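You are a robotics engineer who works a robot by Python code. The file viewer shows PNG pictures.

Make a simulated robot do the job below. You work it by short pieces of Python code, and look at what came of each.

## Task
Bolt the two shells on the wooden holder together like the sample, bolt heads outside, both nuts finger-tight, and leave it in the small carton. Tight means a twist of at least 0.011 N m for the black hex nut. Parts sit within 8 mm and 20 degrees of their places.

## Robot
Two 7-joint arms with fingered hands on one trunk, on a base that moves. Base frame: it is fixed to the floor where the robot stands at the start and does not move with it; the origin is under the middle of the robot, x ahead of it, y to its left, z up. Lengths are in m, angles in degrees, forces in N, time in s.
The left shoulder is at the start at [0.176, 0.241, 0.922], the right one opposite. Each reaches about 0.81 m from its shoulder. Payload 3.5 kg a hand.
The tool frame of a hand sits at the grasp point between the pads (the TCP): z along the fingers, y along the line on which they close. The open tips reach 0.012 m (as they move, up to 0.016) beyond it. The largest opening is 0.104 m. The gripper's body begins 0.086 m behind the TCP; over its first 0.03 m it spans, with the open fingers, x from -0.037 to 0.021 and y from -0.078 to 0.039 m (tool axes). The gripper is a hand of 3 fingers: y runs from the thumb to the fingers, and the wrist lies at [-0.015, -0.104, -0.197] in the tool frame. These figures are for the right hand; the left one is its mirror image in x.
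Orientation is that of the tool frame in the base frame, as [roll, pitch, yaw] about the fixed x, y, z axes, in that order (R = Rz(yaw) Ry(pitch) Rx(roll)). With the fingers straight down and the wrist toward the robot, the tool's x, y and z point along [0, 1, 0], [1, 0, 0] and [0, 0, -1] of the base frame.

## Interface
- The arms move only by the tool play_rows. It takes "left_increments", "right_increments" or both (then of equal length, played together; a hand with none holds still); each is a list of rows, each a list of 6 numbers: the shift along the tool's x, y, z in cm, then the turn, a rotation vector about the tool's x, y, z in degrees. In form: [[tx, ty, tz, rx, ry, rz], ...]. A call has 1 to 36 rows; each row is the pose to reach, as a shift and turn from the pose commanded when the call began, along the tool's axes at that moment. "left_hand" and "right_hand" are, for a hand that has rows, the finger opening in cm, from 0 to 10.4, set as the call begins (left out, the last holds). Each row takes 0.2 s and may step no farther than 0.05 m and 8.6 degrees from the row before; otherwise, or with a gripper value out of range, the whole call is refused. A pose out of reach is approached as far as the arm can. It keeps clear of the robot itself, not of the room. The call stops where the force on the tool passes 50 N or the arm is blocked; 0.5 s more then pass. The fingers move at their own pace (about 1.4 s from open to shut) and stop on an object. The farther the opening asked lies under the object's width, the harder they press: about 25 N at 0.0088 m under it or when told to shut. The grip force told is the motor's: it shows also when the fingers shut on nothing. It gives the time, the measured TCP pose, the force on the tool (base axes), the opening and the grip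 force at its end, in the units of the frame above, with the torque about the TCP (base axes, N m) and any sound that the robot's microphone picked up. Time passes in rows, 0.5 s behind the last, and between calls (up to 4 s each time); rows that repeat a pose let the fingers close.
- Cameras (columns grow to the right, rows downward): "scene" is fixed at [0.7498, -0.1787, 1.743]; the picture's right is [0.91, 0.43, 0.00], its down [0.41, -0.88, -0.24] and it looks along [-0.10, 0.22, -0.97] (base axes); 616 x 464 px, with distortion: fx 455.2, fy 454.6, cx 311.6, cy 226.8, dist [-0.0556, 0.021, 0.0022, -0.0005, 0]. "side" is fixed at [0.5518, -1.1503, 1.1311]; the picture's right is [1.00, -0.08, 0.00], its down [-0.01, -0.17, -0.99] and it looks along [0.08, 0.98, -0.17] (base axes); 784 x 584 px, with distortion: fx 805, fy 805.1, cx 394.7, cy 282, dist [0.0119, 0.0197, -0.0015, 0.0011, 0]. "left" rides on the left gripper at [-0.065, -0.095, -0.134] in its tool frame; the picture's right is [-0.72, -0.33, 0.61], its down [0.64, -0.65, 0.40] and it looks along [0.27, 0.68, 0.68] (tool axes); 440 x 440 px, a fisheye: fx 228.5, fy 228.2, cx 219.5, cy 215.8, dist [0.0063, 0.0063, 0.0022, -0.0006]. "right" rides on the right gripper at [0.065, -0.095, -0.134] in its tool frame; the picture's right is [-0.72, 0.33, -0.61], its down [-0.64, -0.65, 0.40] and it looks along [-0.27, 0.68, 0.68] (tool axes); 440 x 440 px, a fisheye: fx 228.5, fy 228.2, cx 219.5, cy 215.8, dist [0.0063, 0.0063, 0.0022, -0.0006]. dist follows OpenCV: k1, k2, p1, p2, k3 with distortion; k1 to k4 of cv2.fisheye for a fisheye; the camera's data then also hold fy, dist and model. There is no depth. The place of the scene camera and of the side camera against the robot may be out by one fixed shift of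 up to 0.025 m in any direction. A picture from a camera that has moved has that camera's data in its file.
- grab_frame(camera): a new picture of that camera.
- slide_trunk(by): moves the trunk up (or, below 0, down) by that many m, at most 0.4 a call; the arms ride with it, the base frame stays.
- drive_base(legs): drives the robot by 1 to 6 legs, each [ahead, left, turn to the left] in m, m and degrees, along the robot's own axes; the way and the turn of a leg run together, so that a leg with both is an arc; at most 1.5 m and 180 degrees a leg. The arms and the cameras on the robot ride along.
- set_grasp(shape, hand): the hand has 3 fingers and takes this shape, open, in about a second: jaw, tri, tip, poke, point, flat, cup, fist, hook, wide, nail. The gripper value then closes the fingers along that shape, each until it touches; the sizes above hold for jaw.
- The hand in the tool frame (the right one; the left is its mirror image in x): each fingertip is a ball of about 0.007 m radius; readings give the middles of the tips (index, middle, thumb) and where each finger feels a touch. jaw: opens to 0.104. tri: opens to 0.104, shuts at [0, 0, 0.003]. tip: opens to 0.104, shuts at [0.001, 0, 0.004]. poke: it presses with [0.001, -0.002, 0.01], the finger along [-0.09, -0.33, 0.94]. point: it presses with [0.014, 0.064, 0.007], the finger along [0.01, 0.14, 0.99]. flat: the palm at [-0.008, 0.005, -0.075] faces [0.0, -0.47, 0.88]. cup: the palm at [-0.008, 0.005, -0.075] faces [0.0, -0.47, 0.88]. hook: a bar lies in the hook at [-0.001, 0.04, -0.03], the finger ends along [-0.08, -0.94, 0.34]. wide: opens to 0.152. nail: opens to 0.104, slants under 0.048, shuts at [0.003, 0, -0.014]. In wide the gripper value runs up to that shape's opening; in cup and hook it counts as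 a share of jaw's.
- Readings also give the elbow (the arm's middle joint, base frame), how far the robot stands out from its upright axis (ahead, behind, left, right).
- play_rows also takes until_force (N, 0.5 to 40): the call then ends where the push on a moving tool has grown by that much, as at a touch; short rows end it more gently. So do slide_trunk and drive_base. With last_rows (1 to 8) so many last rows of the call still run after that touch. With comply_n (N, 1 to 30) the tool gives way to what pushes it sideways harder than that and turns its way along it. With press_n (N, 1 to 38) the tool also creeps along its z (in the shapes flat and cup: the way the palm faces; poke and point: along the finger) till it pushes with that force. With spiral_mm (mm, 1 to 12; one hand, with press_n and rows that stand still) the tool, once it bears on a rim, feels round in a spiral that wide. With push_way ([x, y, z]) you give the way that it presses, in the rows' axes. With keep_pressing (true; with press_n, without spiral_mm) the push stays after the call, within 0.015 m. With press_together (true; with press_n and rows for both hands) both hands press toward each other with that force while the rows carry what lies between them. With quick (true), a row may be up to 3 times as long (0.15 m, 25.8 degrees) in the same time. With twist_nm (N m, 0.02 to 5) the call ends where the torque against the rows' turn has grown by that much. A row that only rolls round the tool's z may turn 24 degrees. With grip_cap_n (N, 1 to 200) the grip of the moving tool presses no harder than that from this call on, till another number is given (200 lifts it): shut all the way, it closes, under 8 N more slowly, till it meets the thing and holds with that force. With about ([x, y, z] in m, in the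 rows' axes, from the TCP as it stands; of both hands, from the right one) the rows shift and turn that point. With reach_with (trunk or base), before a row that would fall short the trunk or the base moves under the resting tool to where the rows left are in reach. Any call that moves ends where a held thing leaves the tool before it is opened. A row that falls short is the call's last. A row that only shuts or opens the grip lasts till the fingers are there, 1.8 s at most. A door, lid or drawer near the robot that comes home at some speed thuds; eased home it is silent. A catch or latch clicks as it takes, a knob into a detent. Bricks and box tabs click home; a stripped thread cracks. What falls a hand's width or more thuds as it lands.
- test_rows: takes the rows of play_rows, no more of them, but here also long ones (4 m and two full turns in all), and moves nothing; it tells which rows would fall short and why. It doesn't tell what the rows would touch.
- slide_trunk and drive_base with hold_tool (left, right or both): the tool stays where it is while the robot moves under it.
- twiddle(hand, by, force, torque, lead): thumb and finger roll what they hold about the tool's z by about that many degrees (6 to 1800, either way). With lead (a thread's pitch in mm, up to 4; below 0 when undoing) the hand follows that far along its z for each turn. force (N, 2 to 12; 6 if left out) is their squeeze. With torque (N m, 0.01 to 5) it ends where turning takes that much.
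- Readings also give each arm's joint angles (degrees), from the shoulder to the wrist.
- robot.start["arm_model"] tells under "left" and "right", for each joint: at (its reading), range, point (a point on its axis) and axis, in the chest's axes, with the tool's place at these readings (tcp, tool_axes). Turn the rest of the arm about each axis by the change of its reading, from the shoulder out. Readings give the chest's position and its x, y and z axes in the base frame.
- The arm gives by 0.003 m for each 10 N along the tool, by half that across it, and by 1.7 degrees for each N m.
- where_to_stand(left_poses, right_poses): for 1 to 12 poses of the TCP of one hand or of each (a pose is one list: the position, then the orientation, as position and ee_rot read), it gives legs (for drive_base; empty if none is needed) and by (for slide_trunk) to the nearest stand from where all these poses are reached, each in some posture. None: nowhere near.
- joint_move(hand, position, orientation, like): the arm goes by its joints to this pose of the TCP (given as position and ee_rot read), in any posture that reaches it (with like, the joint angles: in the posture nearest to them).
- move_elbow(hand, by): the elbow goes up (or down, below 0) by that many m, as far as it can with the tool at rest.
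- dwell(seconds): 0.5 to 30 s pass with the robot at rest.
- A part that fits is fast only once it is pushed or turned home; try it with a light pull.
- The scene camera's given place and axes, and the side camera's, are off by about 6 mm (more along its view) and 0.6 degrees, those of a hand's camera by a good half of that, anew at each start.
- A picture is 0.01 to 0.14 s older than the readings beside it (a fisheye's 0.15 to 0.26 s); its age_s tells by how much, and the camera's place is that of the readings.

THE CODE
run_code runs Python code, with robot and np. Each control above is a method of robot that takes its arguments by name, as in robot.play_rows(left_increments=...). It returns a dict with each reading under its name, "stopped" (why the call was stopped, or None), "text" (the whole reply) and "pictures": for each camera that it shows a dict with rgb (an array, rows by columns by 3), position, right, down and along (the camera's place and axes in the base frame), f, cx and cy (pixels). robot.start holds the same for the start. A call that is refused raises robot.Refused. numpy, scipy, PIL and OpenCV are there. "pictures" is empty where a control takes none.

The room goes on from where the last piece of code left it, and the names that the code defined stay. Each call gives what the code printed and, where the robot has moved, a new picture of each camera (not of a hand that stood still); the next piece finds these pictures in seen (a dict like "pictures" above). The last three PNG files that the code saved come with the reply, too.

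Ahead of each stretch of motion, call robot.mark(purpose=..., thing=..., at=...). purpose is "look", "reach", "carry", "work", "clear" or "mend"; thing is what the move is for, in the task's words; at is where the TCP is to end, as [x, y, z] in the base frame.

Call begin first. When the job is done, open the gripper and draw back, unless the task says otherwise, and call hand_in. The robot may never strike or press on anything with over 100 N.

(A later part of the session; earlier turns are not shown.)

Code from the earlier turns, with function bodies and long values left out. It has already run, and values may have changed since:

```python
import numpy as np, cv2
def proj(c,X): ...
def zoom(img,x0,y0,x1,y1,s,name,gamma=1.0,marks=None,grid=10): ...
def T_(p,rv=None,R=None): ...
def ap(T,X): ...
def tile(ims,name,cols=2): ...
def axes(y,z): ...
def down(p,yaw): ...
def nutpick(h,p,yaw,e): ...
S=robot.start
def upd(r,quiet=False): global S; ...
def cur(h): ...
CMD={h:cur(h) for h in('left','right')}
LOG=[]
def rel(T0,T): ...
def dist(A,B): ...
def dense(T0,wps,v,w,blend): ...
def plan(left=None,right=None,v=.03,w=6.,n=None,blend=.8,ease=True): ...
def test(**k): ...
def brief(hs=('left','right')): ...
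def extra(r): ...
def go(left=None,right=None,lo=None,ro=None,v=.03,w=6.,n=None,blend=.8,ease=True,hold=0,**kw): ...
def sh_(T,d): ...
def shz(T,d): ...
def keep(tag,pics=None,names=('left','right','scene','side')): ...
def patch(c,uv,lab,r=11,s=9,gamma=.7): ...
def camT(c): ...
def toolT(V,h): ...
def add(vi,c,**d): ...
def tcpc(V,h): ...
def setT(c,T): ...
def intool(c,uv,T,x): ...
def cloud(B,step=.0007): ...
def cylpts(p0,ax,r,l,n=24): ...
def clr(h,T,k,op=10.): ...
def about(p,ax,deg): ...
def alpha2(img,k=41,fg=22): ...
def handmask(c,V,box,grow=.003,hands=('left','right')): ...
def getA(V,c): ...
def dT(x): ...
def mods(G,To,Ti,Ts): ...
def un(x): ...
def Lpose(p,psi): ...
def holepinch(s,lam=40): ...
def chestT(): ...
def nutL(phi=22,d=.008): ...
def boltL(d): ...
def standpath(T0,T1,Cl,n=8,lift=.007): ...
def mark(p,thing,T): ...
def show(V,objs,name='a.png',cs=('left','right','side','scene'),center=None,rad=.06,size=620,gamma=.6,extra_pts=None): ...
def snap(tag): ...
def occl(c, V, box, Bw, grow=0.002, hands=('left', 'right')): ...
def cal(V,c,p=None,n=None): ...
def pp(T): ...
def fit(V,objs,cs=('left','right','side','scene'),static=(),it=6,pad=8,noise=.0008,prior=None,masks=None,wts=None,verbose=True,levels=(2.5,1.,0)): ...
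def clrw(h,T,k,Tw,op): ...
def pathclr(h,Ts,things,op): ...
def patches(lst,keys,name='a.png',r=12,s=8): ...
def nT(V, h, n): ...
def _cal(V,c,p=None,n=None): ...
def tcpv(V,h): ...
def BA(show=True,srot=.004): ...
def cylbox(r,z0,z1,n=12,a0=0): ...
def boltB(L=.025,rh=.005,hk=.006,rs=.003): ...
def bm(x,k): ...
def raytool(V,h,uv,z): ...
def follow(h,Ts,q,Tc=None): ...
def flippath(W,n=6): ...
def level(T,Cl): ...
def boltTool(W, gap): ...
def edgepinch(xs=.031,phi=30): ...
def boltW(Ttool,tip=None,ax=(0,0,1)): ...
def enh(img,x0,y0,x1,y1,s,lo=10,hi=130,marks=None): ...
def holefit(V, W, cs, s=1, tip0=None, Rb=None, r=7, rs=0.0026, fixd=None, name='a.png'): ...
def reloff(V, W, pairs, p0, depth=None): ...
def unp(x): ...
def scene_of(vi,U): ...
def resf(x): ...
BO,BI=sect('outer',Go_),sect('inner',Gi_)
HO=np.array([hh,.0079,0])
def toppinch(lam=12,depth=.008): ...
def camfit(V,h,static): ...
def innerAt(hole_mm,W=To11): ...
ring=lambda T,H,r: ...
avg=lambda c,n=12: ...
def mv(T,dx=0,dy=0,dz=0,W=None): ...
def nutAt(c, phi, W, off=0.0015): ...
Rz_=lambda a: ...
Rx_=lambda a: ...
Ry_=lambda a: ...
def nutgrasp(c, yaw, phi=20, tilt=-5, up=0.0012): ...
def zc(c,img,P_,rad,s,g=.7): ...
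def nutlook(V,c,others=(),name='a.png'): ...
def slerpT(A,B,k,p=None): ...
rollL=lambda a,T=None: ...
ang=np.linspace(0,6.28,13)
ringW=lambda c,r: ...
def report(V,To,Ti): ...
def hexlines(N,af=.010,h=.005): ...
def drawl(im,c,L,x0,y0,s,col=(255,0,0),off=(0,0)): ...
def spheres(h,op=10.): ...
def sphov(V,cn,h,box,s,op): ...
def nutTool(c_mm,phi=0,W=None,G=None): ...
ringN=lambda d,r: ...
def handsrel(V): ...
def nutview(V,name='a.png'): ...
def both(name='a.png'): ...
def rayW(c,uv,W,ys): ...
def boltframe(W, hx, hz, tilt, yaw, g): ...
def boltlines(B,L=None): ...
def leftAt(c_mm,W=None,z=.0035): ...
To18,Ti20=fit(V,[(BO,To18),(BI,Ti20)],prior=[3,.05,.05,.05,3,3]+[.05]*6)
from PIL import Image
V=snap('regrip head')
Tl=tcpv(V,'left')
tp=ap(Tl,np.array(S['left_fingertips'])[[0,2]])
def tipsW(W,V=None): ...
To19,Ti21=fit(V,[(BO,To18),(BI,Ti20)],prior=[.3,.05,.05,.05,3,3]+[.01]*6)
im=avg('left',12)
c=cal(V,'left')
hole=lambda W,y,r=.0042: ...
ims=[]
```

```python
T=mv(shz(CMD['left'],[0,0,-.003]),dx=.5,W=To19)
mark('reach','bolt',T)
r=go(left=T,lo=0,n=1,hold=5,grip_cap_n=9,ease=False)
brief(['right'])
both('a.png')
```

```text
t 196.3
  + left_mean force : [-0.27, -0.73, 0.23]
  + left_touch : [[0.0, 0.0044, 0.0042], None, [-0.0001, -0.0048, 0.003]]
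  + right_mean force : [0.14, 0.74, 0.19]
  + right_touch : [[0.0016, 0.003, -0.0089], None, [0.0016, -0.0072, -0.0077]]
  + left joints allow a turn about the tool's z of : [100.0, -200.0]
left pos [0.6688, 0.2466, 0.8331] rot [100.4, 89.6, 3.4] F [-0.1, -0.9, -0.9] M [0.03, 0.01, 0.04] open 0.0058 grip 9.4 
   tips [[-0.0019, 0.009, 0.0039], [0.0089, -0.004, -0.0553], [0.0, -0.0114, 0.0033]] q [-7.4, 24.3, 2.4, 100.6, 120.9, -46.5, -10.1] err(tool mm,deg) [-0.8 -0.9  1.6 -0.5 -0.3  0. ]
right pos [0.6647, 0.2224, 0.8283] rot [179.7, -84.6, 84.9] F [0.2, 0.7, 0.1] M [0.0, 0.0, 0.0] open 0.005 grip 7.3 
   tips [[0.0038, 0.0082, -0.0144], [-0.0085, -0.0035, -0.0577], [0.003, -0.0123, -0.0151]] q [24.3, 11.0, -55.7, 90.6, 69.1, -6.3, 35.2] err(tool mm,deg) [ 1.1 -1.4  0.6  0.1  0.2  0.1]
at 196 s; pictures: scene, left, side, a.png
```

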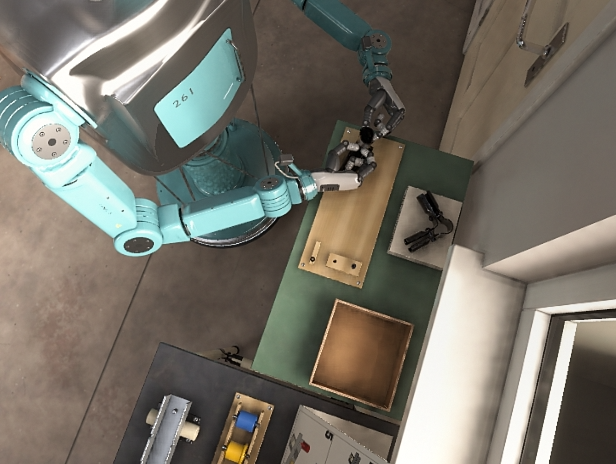

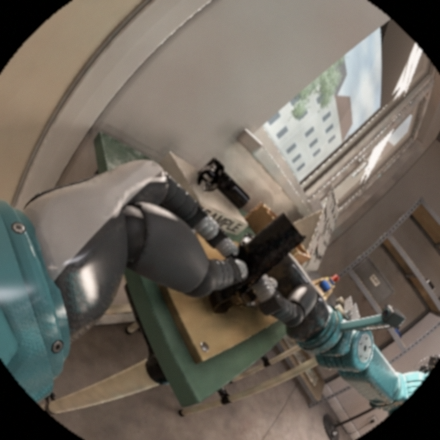

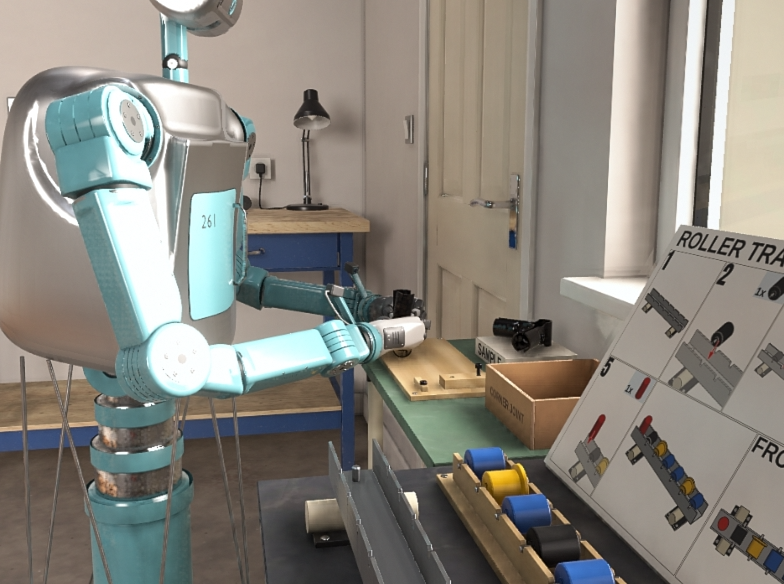

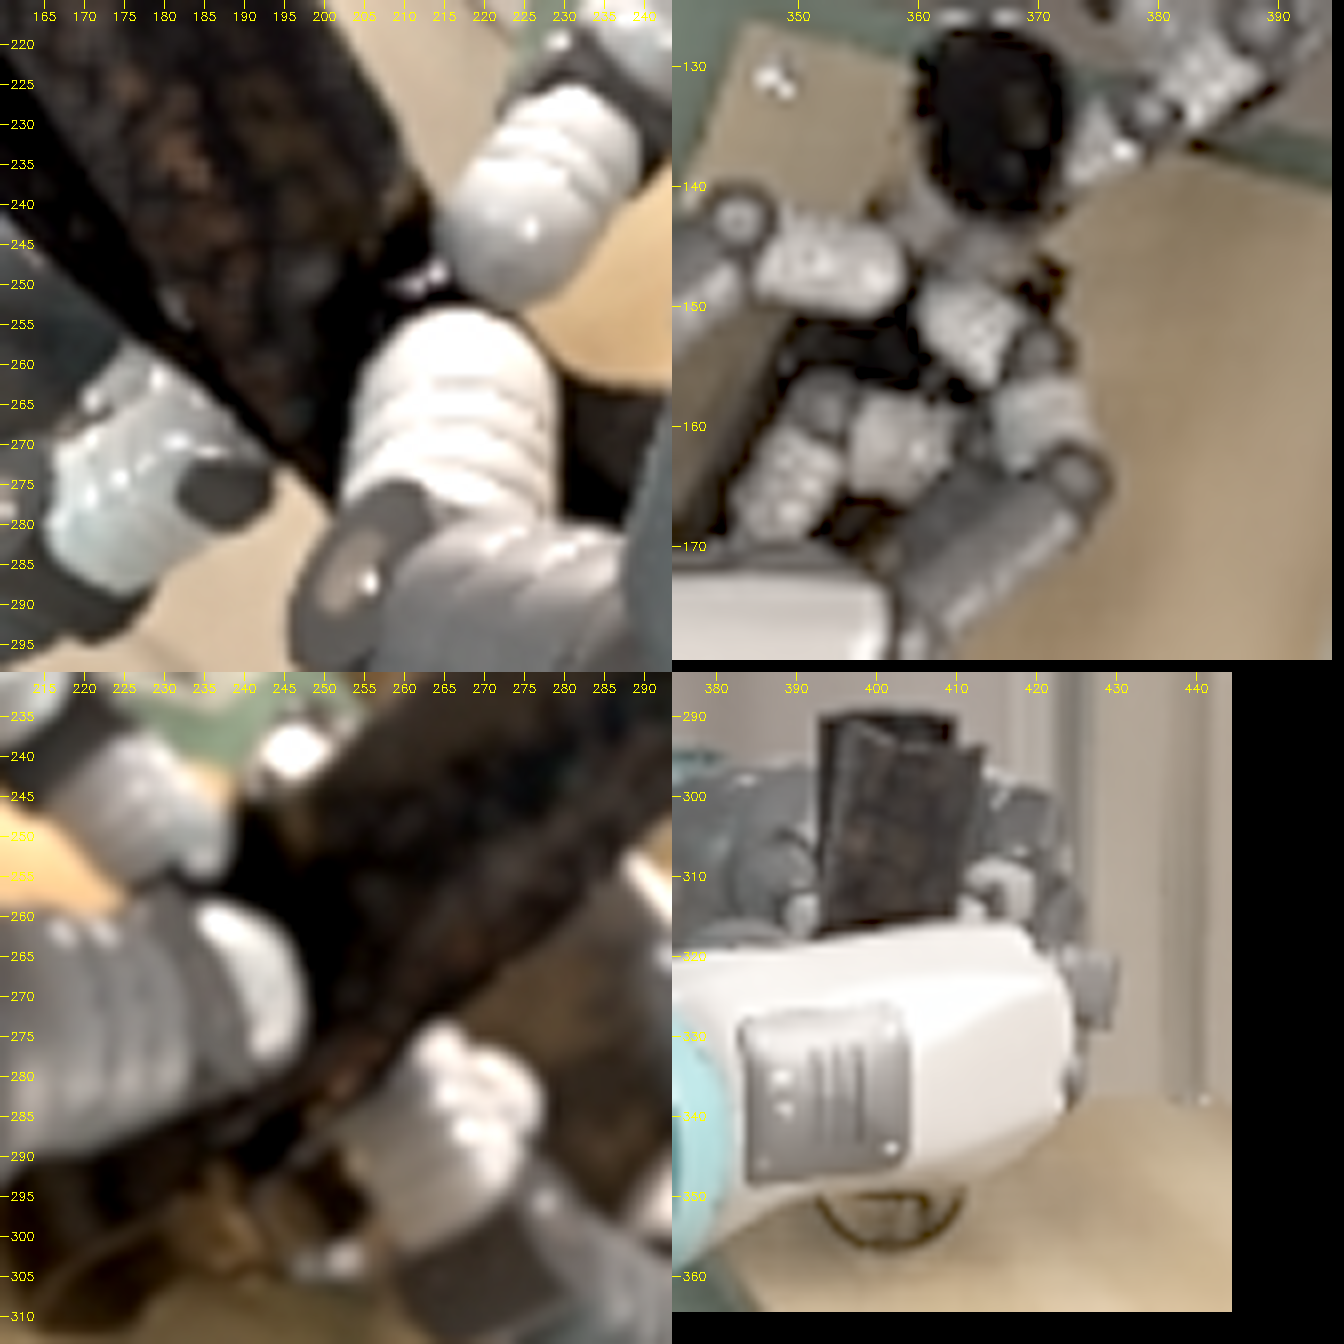

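```python
TL=mv(CMD['left'],dy=-4.2,W=To19);TR=mv(CMD['right'],dy=-2.6,W=To19)
mark('work','bolt',TL)
r=go(left=TL,right=TR,n=4,hold=2)
both('a.png')
```

```text
t 197.6
  + left_mean force : [0.23, 0.56, 0.09]
  + left_touch : [[-0.0008, 0.0034, 0.0036], None, [-0.0013, -0.0057, 0.0027]]
  + right_mean force : [-0.15, -0.8, -0.22]
  + right_touch : [[0.0016, 0.0029, -0.0087], None, [0.0025, -0.0068, -0.0082]]
  + left joints allow a turn about the tool's z of : [100.0, -200.0]
  + right joints allow a turn about the tool's z of : [10.0, 0.0]
left pos [0.668, 0.2421, 0.8332] rot [100.4, 89.6, 3.4] F [1.0, 0.8, 0.9] M [-0.01, 0.0, -0.03] open 0.0058 grip 9.9 
   tips [[-0.0019, 0.009, 0.0039], [0.0095, -0.0027, -0.058], [0.0, -0.0114, 0.0033]] q [-7.4, 24.0, 2.1, 100.7, 120.5, -46.1, -10.1] err(tool mm,deg) [-1.  -1.   1.9 -0.5 -0.3  0. ]
right pos [0.6656, 0.2187, 0.8273] rot [179.7, -84.6, 84.9] F [-0.4, -1.6, 0.4] M [0.03, 0.0, 0.02] open 0.0051 grip 7.3 
   tips [[0.0038, 0.0082, -0.0144], [-0.0085, -0.0035, -0.0577], [0.003, -0.0123, -0.0151]] q [24.6, 11.7, -56.1, 90.9, 69.7, -6.0, 35.2] err(tool mm,deg) [-0.  -0.  -0.3  0.1  0.2  0.1]
at 198 s; pictures: scene, left, side, a.png
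```

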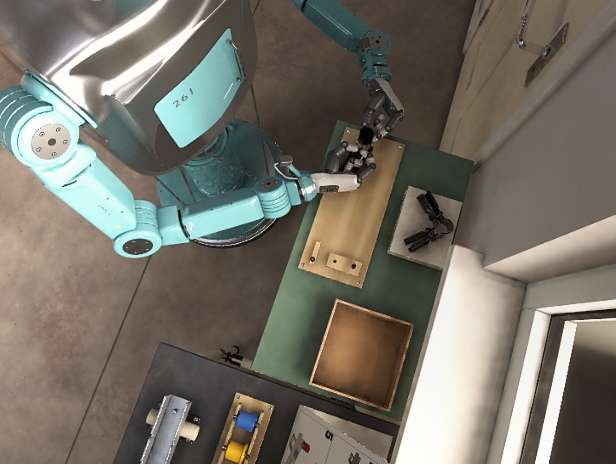

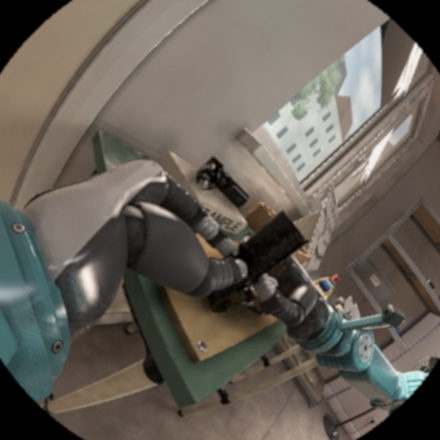

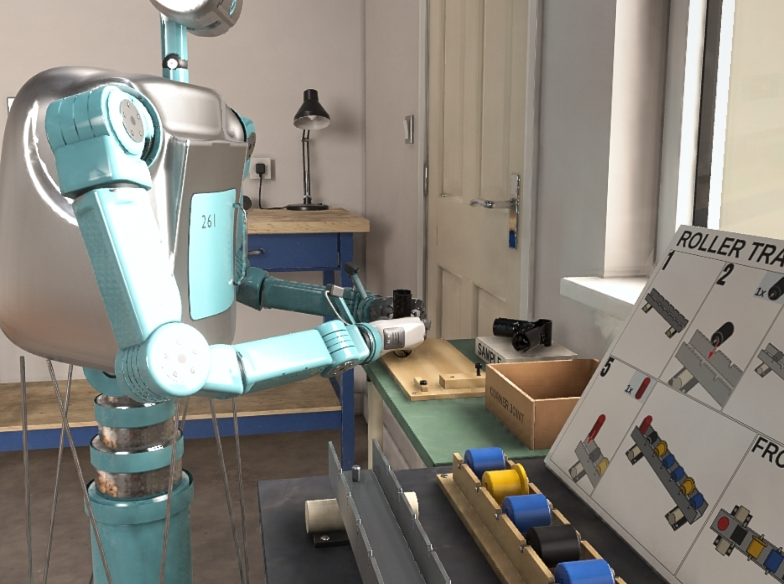

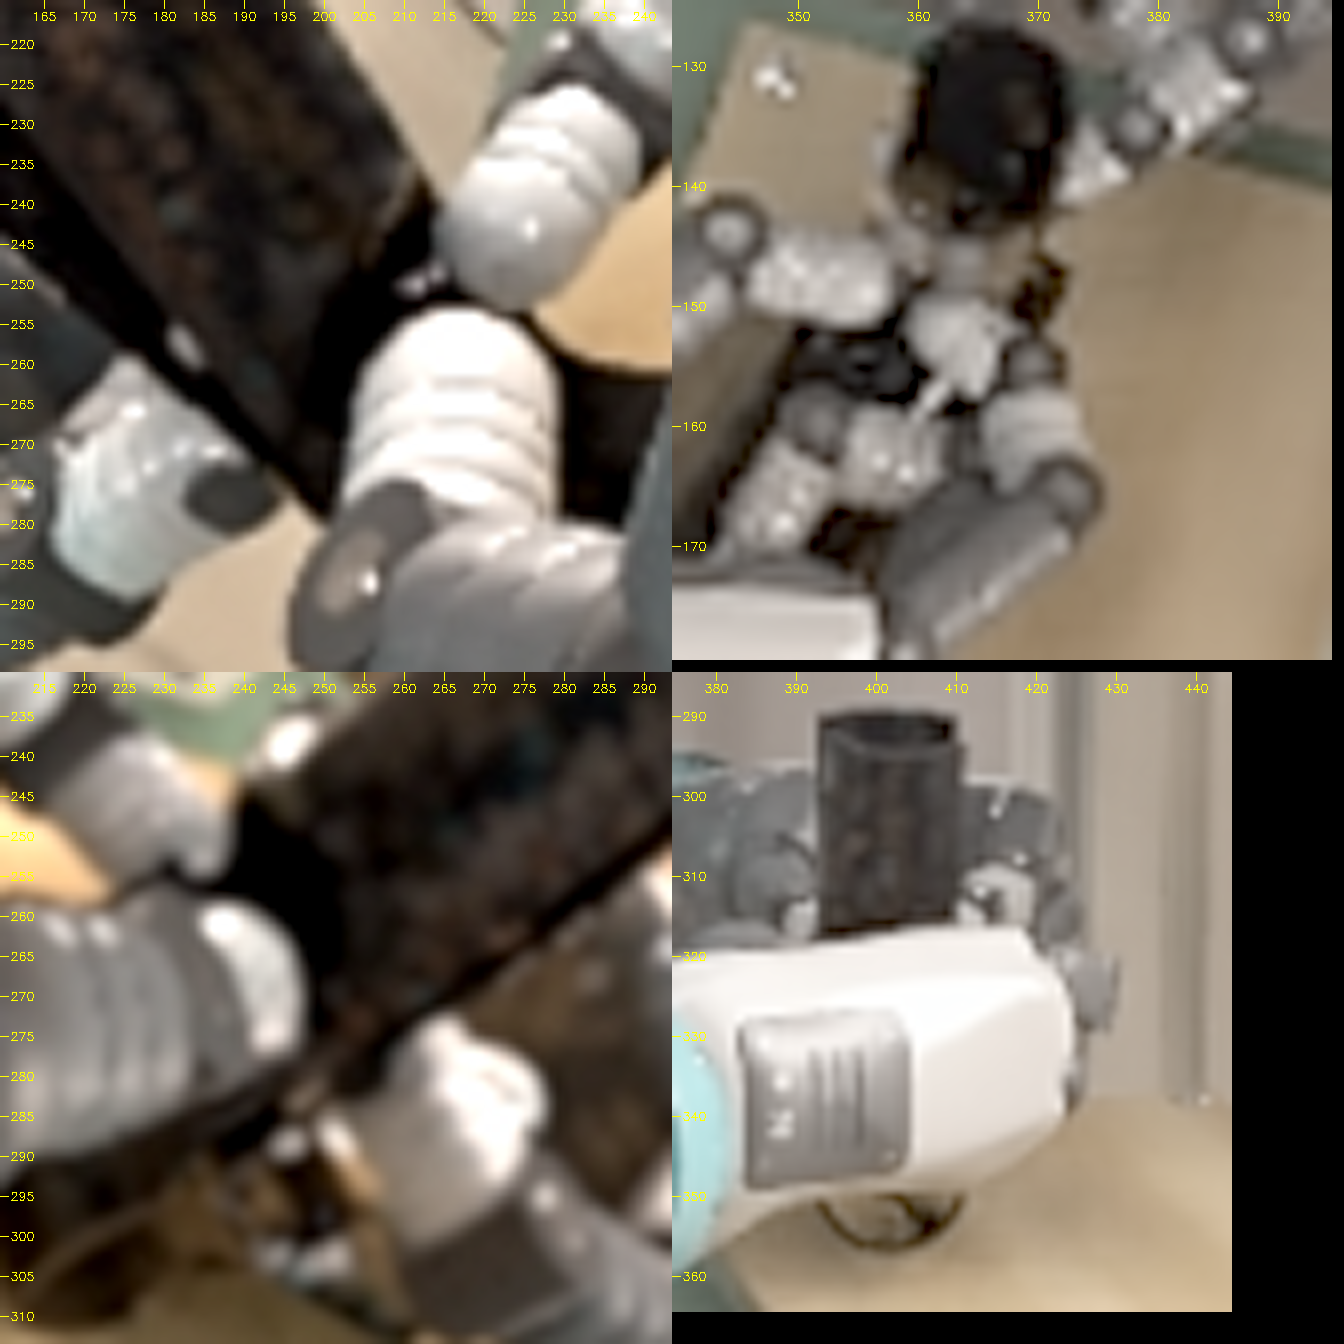

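```python
V=snap('before twiddle R');IM0={c:avg(c,10) for c in('right','left','scene')}
mark('work','nut',CMD['right'])
def tw(h,by,**kw):
    r=upd(robot.twiddle(hand=h,by=by,**kw),True);LOG.append(r['text']);print('t',r['t']);extra(r);print(r['text'][:400]);return r
r=tw('right',360,force=6,torque=.025,lead=1)
brief()
both('a.png')
```

```text
before twiddle R 64 left cam-cmd [ 0.6 -0.6  0.2] read-cmd [-1.3 -1.8  0.9] rot [-0.4 -0.3  0.2]
before twiddle R 64 right cam-cmd [-0.3 -0.1  0.6] read-cmd [-0.  -0.3  0. ] rot [0.2 0.2 0. ]
t 213.3
  + left_mean force : [0.07, 1.63, 0.95]
  + left_touch : [[-0.0006, 0.0051, 0.0032], None, [-0.0005, -0.005, 0.0044]]
  + right_mean force : [-0.07, -1.72, 0.44]
  + fingers rolled : 93.0
  + strokes : 4
STOPPED: the wrist has no room to roll
t: 213.3
left_position: [0.6683, 0.2421, 0.8336]
left_ee_rot: [100.4, 89.6, 3.4]
left_ft_force: [0.7, 1.2, 1.1]
left_mean force: [0.07, 1.63, 0.95]
left_ft_torque: [0.02, -0.01, 0.01]
left_opening: 0.0057
left_grip_force: 9.7
left_shape: tip
left_fingertips: [[-0.0019, 0.009, 0.0039], [0.0095, -0.0027, -0.058], [-0.0008, -0.0099, 0.0028]]
left_touch: [[-0.0006, 0.0051, 0.0032], -, [-0.0005, -0.005
left pos [0.6683, 0.2421, 0.8336] rot [100.4, 89.6, 3.4] F [0.7, 1.2, 1.1] M [0.02, -0.01, 0.01] open 0.0057 grip 9.7 
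   tips [[-0.0019, 0.009, 0.0039], [0.0095, -0.0027, -0.058], [-0.0008, -0.0099, 0.0028]] q [-7.3, 24.1, 2.0, 100.7, 120.5, -46.1, -10.0] err(tool mm,deg) [-1.4 -0.7  1.9 -0.5 -0.3  0. ]
right pos [0.6653, 0.2144, 0.8285] rot [179.7, -84.6, 84.9] F [0.7, -1.8, 0.7] M [-0.02, 0.0, 0.02] open 0.0 grip 8.7 
   tips [[0.0037, 0.0048, -0.0146], [-0.0072, -0.0035, -0.0588], [0.0031, -0.0054, -0.015]] q [24.6, 12.2, -56.0, 91.4, 69.9, -6.1, 35.4] err(tool mm,deg) [ 0.8  0.1 -4.7  0.1  0.2  0.1]
at 213 s; pictures: scene, right, side, a.png
```

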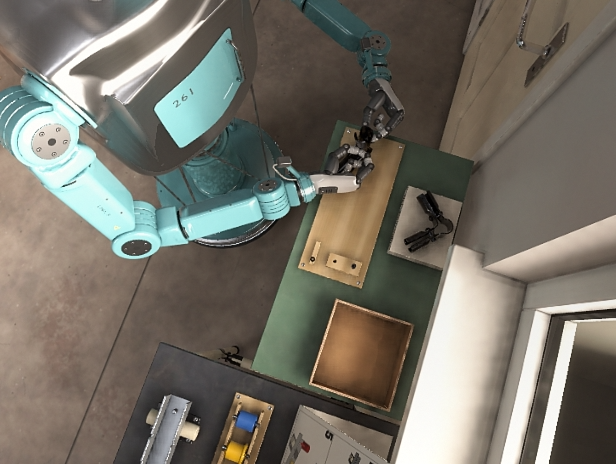

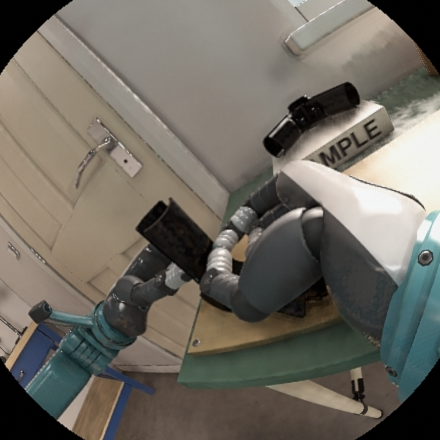

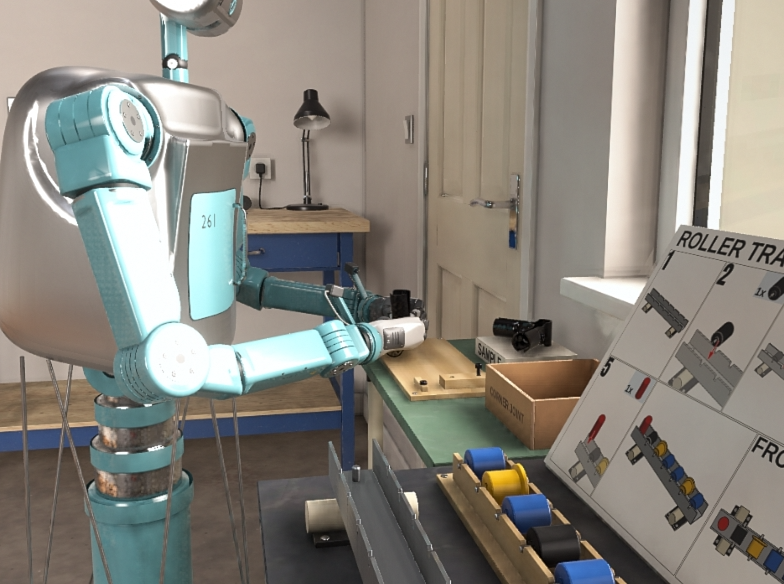

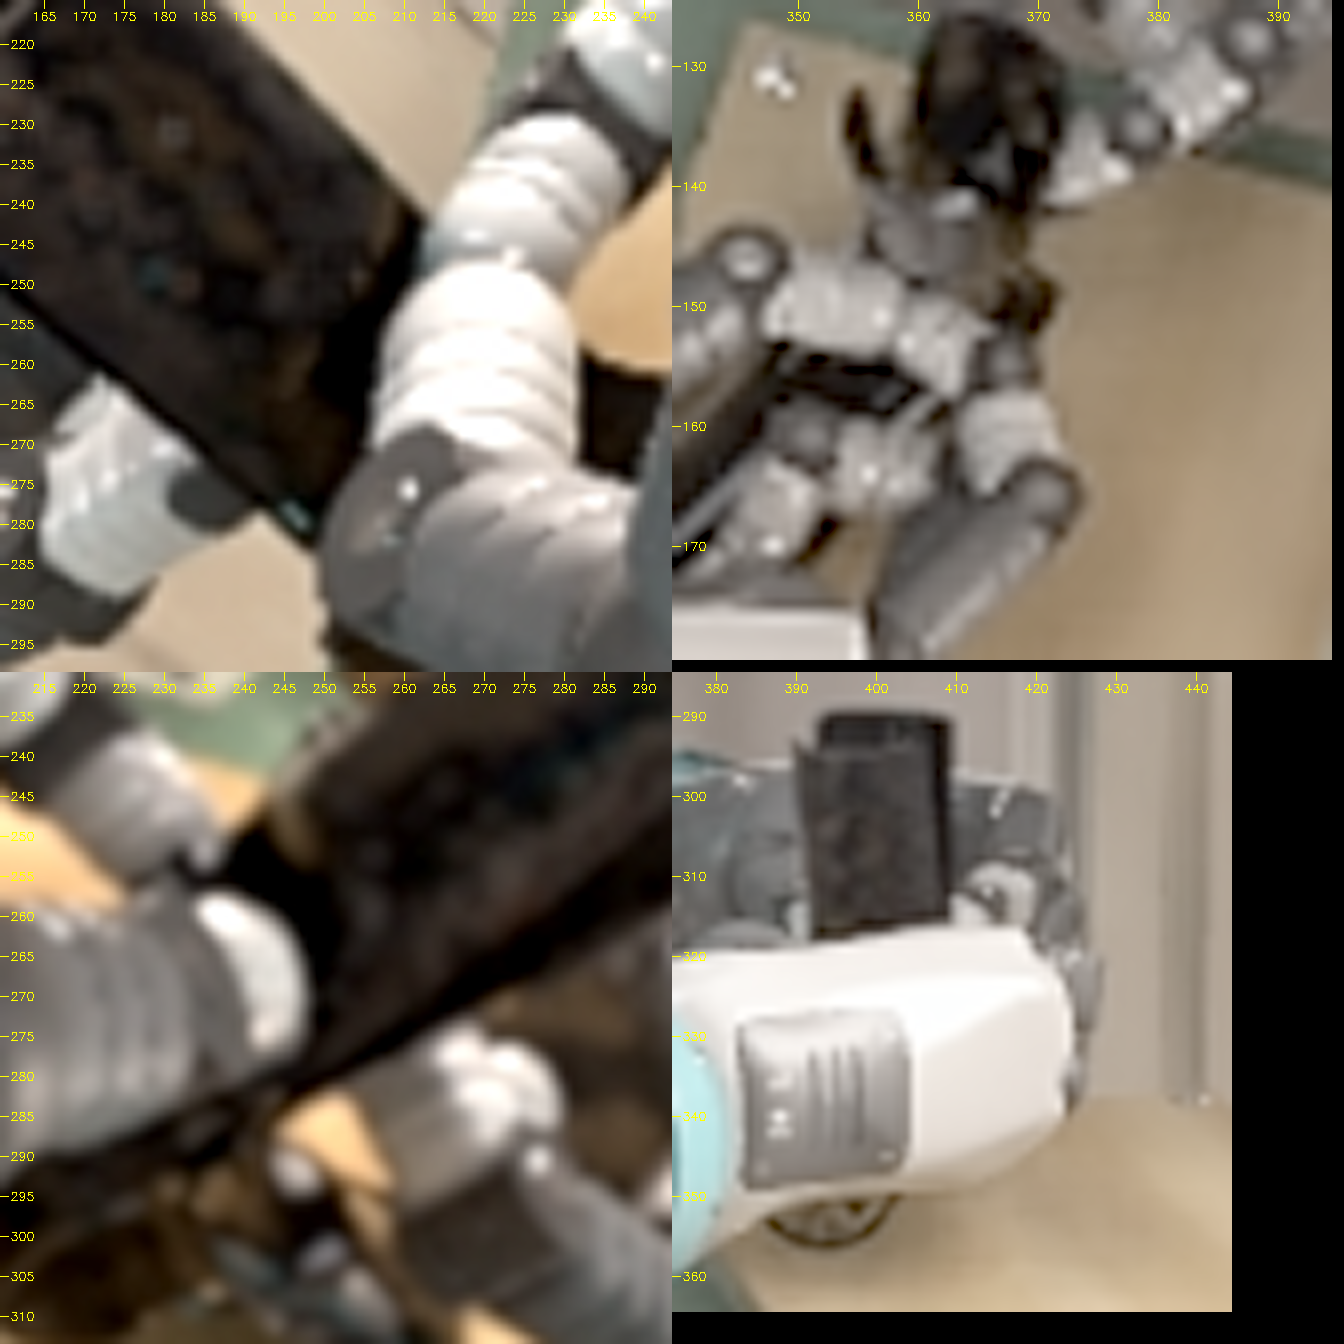

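```python
for i,t in enumerate(LOG):
    if 'rolled' in t: print(i,len(LOG),'\n',t,'\n')
V=snap('after twiddle R')
Image.fromarray(np.hstack([avg('left',6)[170:370,150:350],avg('right',6)[170:370,110:310]]).astype(np.uint8)).resize((1600,800),Image.BICUBIC).save('b.png')
```

```text
65 66 
 t: 213.3
left_position: [0.6683, 0.2421, 0.8336]
left_ee_rot: [100.4, 89.6, 3.4]
left_ft_force: [0.7, 1.2, 1.1]
left_mean force: [0.07, 1.63, 0.95]
left_ft_torque: [0.02, -0.01, 0.01]
left_opening: 0.0057
left_grip_force: 9.7
left_shape: tip
left_fingertips: [[-0.0019, 0.009, 0.0039], [0.0095, -0.0027, -0.058], [-0.0008, -0.0099, 0.0028]]
left_touch: [[-0.0006, 0.0051, 0.0032], -, [-0.0005, -0.005, 0.0044]]
left_joint angles: [-7.3, 24.1, 2.0, 100.7, 120.5, -46.1, -10.0]
left_elbow: [0.3218, 0.5081, 0.8755]
right_position: [0.6653, 0.2144, 0.8285]
right_ee_rot: [179.7, -84.6, 84.9]
right_ft_force: [0.7, -1.8, 0.7]
right_mean force: [-0.07, -1.72, 0.44]
right_ft_torque: [-0.02, 0.0, 0.02]
right_opening: 0.0
right_grip_force: 8.7
right_shape: nail
right_fingertips: [[0.0037, 0.0048, -0.0146], [-0.0072, -0.0035, -0.0588], [0.0031, -0.0054, -0.015]]
right_joint angles: [24.6, 12.2, -56.0, 91.4, 69.9, -6.1, 35.4]
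right_elbow: [0.3308, -0.1546, 0.8622]
trunk travel left (down, up): [-0.246, 0.508]
robot x, y, heading: [0.2153, 0.16, -11.8]
stands out: [0.477, 0.24, 0.426, 0.351]
chest position: [0.2811, 0.1454, 1.1513]
chest axes: [[0.9634, -0.2027, -0.1756], [0.2059, 0.9786, 0.0], [0.1718, -0.0362, 0.9845]]
fingers rolled: 93.0
strokes: 4
stopped: the wrist has no room to roll 

after twiddle R 65 left cam-cmd [ 0.8 -0.6  0.6] read-cmd [-1.  -1.8  1.3] rot [-0.4 -0.3  0.2]
after twiddle R 65 right cam-cmd [-0.4 -2.   1.5] read-cmd [-0.3 -4.6  1.2] rot [0.2 0.2 0.1]
at 213 s; pictures: b.png
```

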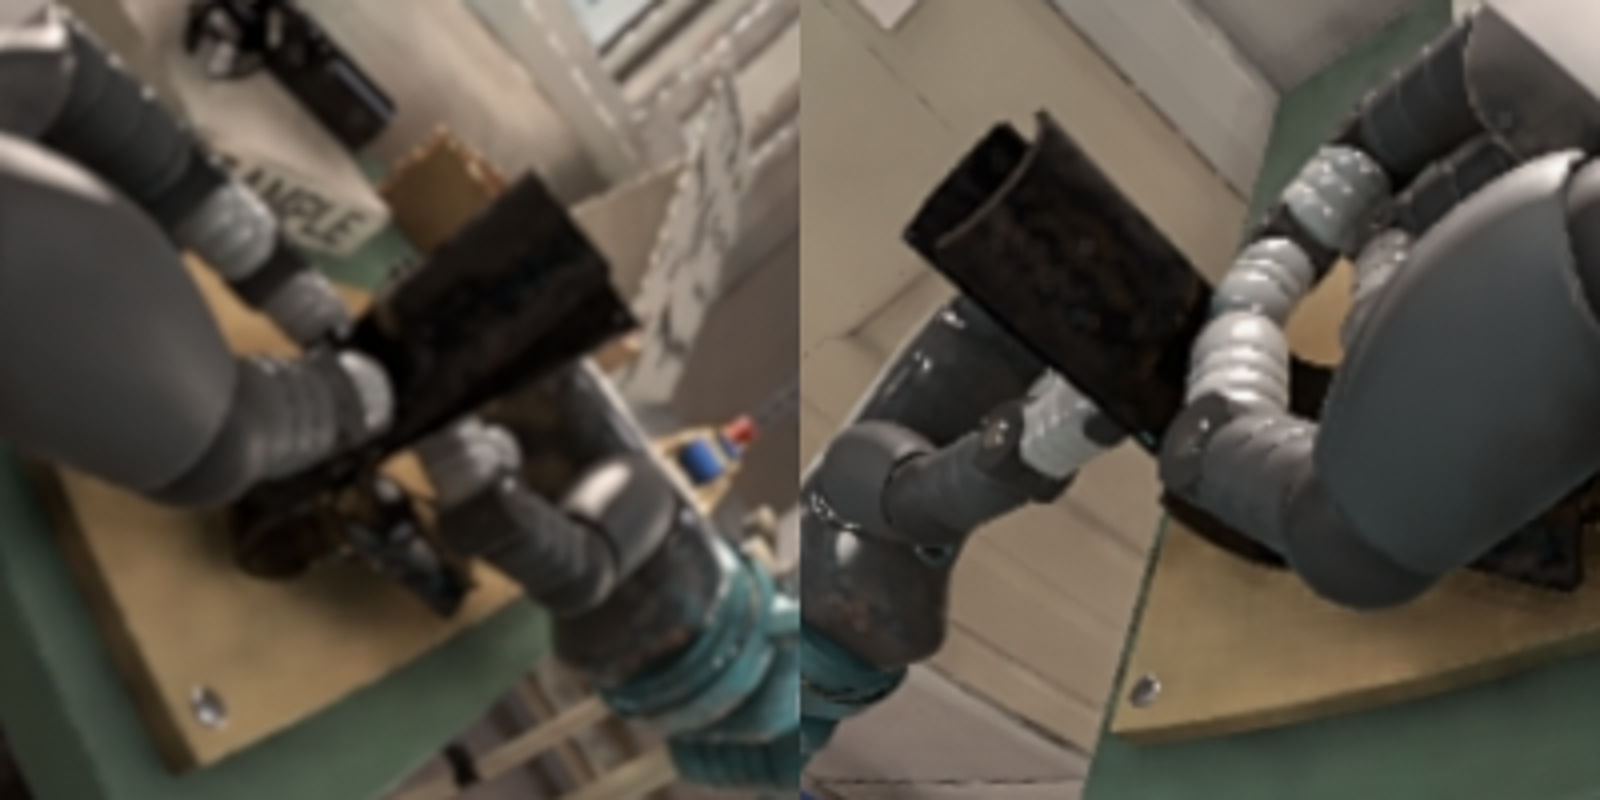

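```python
Ti0=To19.copy()
To20,Ti22=fit(V,[(BO,about(ap(To19,HO),[0,0,1],-8)@To19),(BI,about(ap(To19,HO),[0,0,1],-8)@mv(To19,dy=3,W=To19))],prior=[.3,.02,.02,.02,3,3]+[.02]*6)
report(V,To20,Ti22);print(rel(To19,To20))
show(V,[ap(To20,BO),ap(Ti22,BI)],'a.png')
```

```text
fit 500.8 moved [-0.   1.3  2.3 -2.3  0.  -0.  -5.   2.8  3.1  5.2  1.8 -7.2] cam offs [ 1.9  0.2 -0.1 -0.9 -0.5 -0.8]
inner rel [-0.1  0.7  0.5  8.5  2.2 -8.2] hole [26.  -4.   2.6] outer vs To14 [ -0.02   1.05   1.44 -11.95  -0.03  -0.02]
left tips in outer [[30.9, 20.0, -10.6], [29.8, 17.1, 8.1]] in inner [[30.9, 14.9, -16.6], [29.2, 14.6, 2.3]]
right tips in outer [[29.5, -18.8, -10.8], [29.0, -21.7, -1.0]] in inner [[34.8, -23.4, -10.9], [34.3, -24.9, -0.8]]
tip [29.3 -8.3 -7.9] nut [ 28.3 -15.8  -3.5]
[-0.003870584053689008, 0.15855148304814715, 0.25844395406787735, -10.622149315407924, -0.05237057526929051, 0.0294964475832105]
at 213 s; pictures: a.png
```

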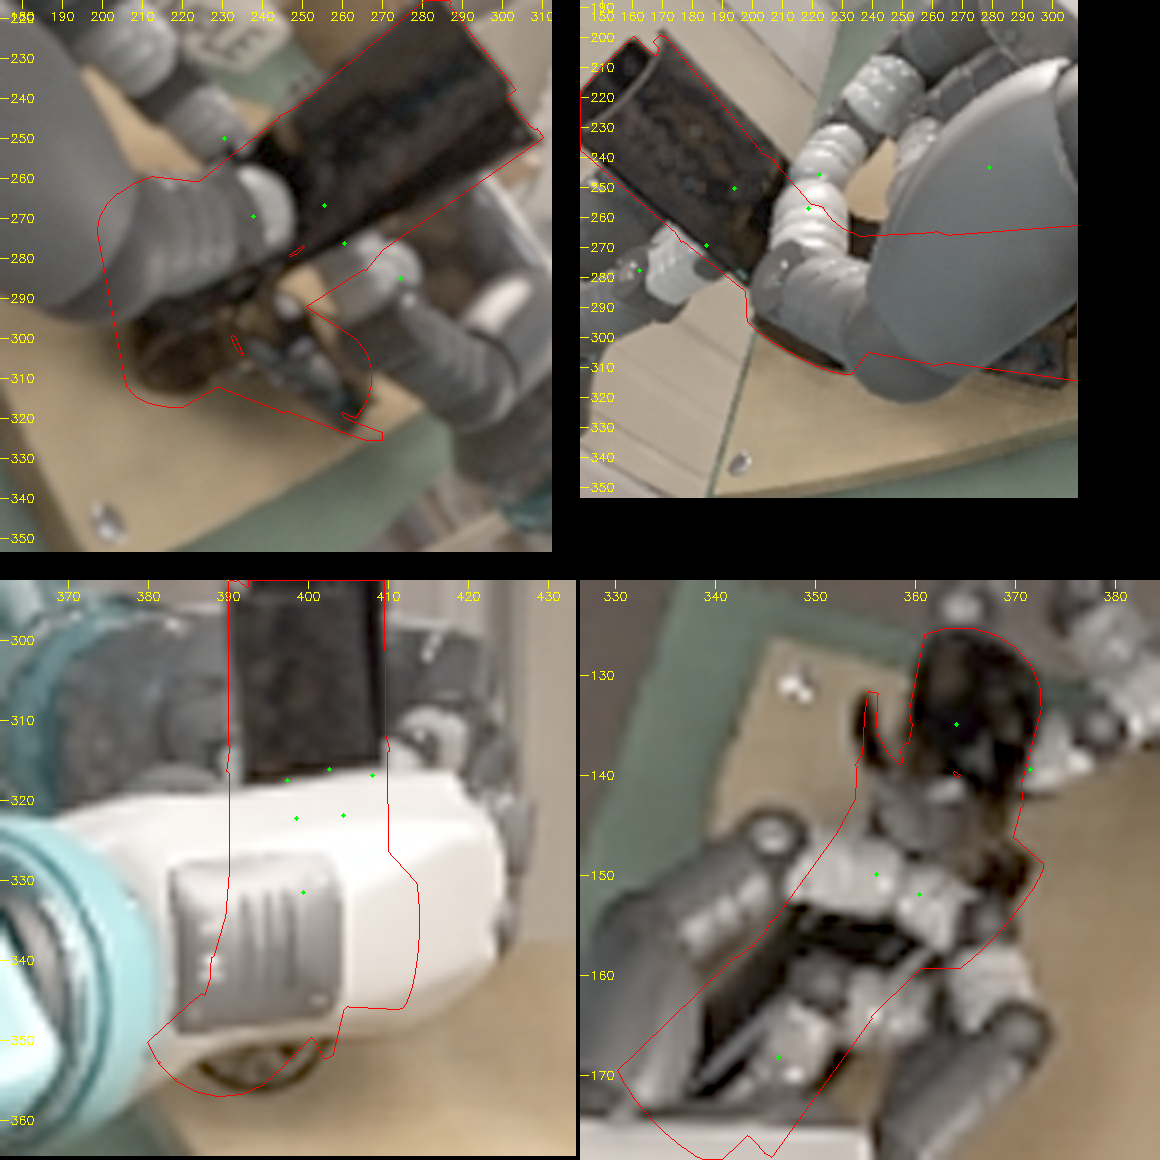

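```python
CMD['right']=sh_(CMD['right'],np.array([-.0003,-.0028,0]))
mark('mend','nut',CMD['right'])
r=go(right=CMD['right'].copy(),ro=1.35,n=1,hold=2,ease=False)
brief(['left'])
V=snap('right open')
both('a.png')
```

```text
t 214.7
  + left_mean force : [0.07, 0.73, 0.92]
  + left_touch : [[-0.0018, 0.005, 0.0043], None, [-0.0007, -0.0056, 0.0022]]
  + right_mean force : [0.04, -0.52, -0.05]
  + right joints allow a turn about the tool's z of : [10.0, 0.0]
right pos [0.6653, 0.2148, 0.8284] rot [179.7, -84.6, 84.9] F [0.3, -0.6, -0.1] M [-0.01, -0.02, -0.03] open 0.0144 grip 0.0 
   tips [[0.0024, 0.0145, -0.0141], [-0.0076, -0.0035, -0.0466], [0.0029, -0.0146, -0.0148]] q [24.5, 12.2, -55.9, 91.3, 69.8, -6.2, 35.3] err(tool mm,deg) [ 1.   0.1 -1.5  0.1  0.2  0.1]
left pos [0.6682, 0.2418, 0.8335] rot [100.4, 89.6, 3.4] F [0.0, 0.3, 0.8] M [0.0, 0.01, -0.02] open 0.0057 grip 8.9 
   tips [[-0.0019, 0.009, 0.0039], [0.0095, -0.0027, -0.058], [-0.0008, -0.0099, 0.0028]] q [-7.3, 24.0, 2.0, 100.7, 120.5, -46.1, -10.0] err(tool mm,deg) [-1.3 -0.8  2.2 -0.5 -0.3  0. ]
right open 66 left cam-cmd [ 0.7 -0.8  0.6] read-cmd [-1.1 -2.1  1.2] rot [-0.4 -0.3  0.2]
right open 66 right cam-cmd [-0.1  1.2  1.3] read-cmd [-0.  -1.4  1.1] rot [0.2 0.2 0.1]
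at 215 s; pictures: scene, right, side, a.png
```

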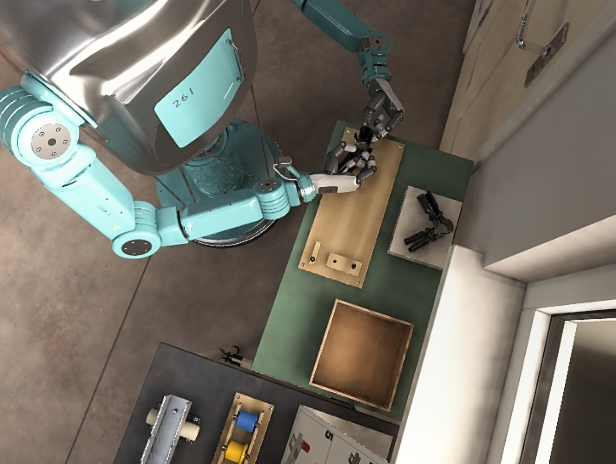

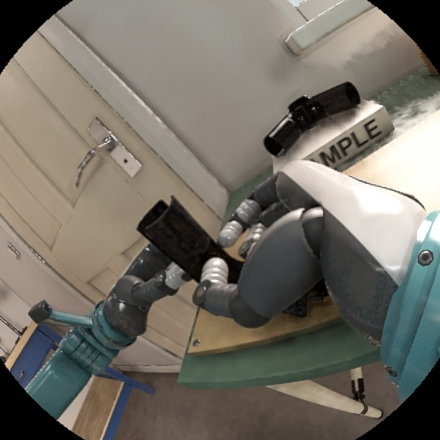

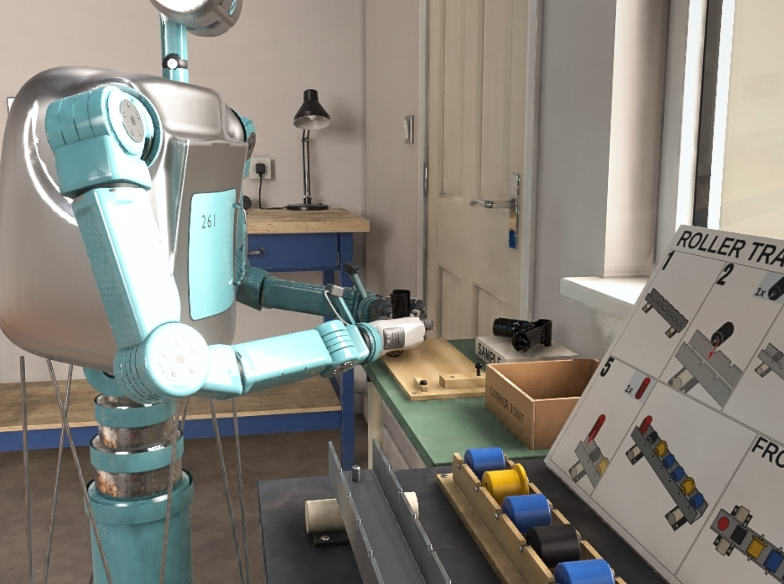

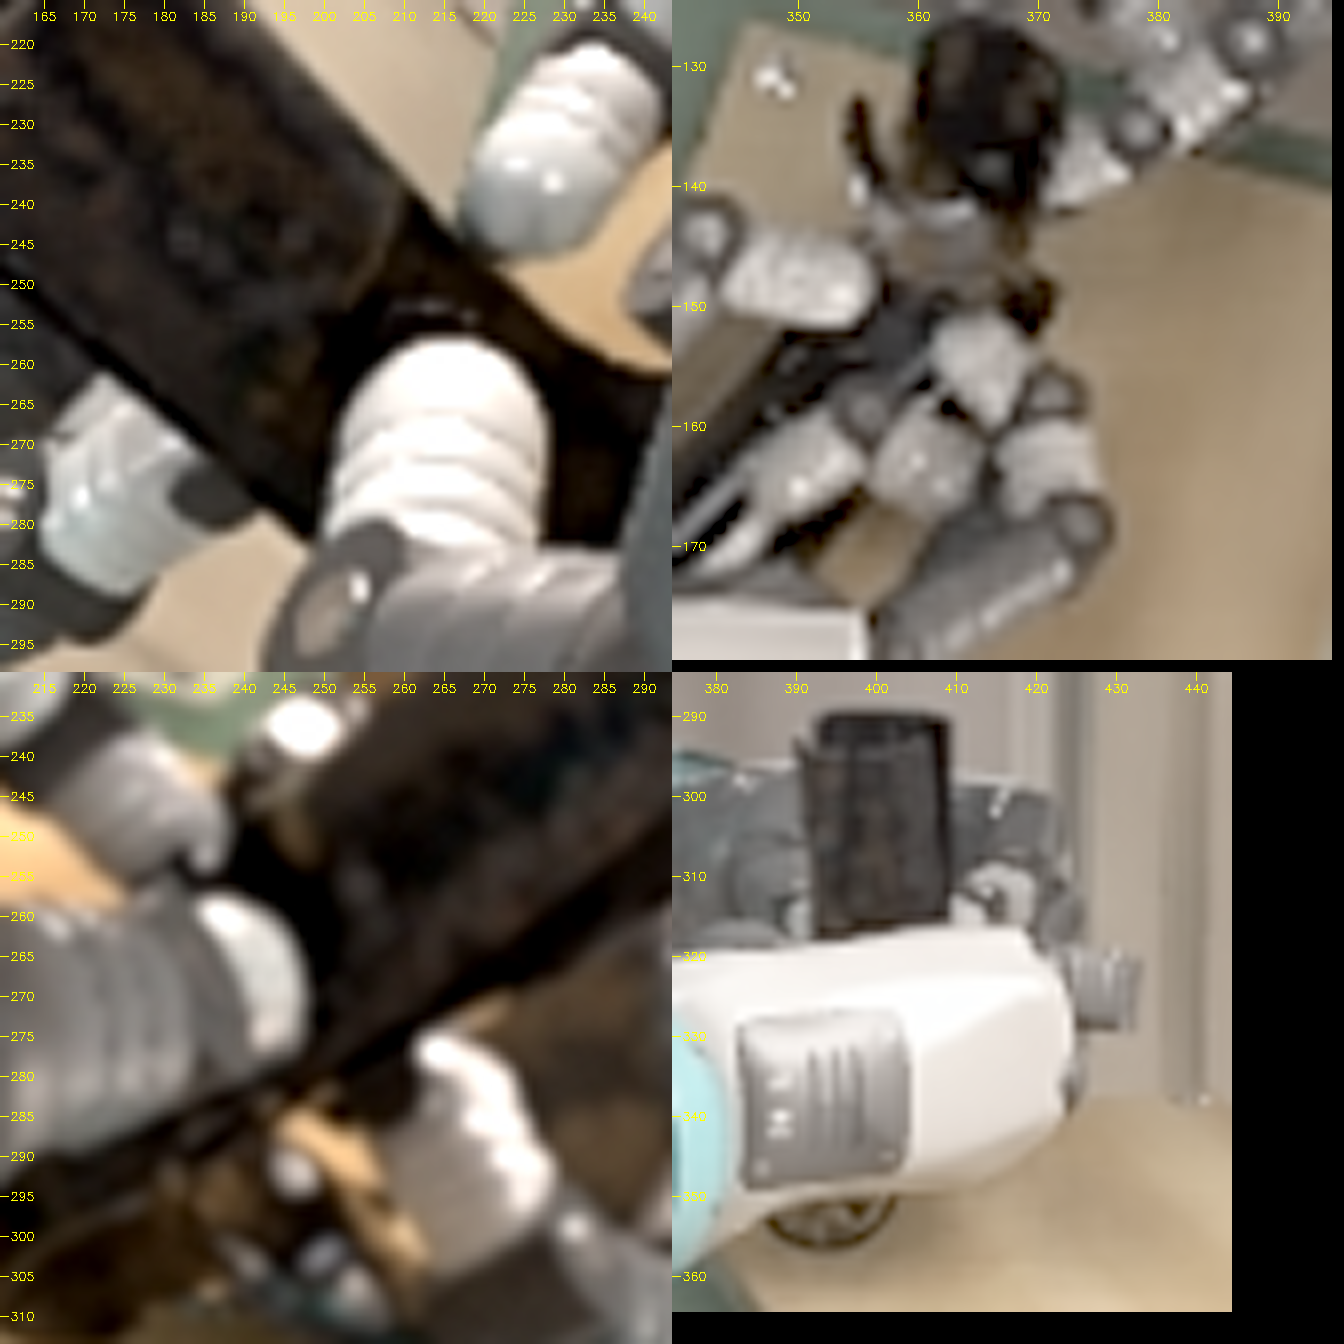

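```python
imR=avg('right',16);imS=avg('scene',12);imL=avg('left',10)
cR=cal(V,'right');cS=cal(V,'scene');Tr=tcpv(V,'right');Tl=tcpv(V,'left')
def boltL(yaw,tilt,zc=5.,L=21.7,Tl=Tl):
    # bolt in the left pinch: head centre at tool (-1,-.5,zc)
    B=Tl@T_(np.array([-1,-.5,zc])/1000,R=Rx_(yaw)@Ry_(tilt))@T_([0,0,.003],R=np.eye(3));return B
for yaw in(0,10):
    B=boltL(yaw,0);print(yaw,'nut in right tool',(ap(np.linalg.inv(Tr),ap(B,[0,0,.0242]))*1000).round(1),'in outer',(ap(np.linalg.inv(To20),ap(B,[0,0,.0242]))*1000).round(1))
ims=[enh(imR,195,235,240,280,14,0,70)]
for p in[(3,-4,-4),(3,-1,-4)]:
    ims.append(drawl(enh(imR,195,235,240,280,14,0,70),cR,hexlines(Tr@T_(np.array(p)/1000,R=np.eye(3))),195,235,14))
ims.append(drawl(zoom(imS,348,135,376,163,22,None,.5),cS,hexlines(Tr@T_(np.array([3,-4,-4])/1000,R=np.eye(3))),348,135,22))
tile(ims,'a.png',2)
```

```text
0 nut in right tool [ 4.6  0.9 -6.6] in outer [ 30.2 -10.8  -5.6]
10 nut in right tool [ 4.6 -3.8 -6.1] in outer [ 30.2 -11.4  -0.9]
at 215 s; pictures: a.png
```

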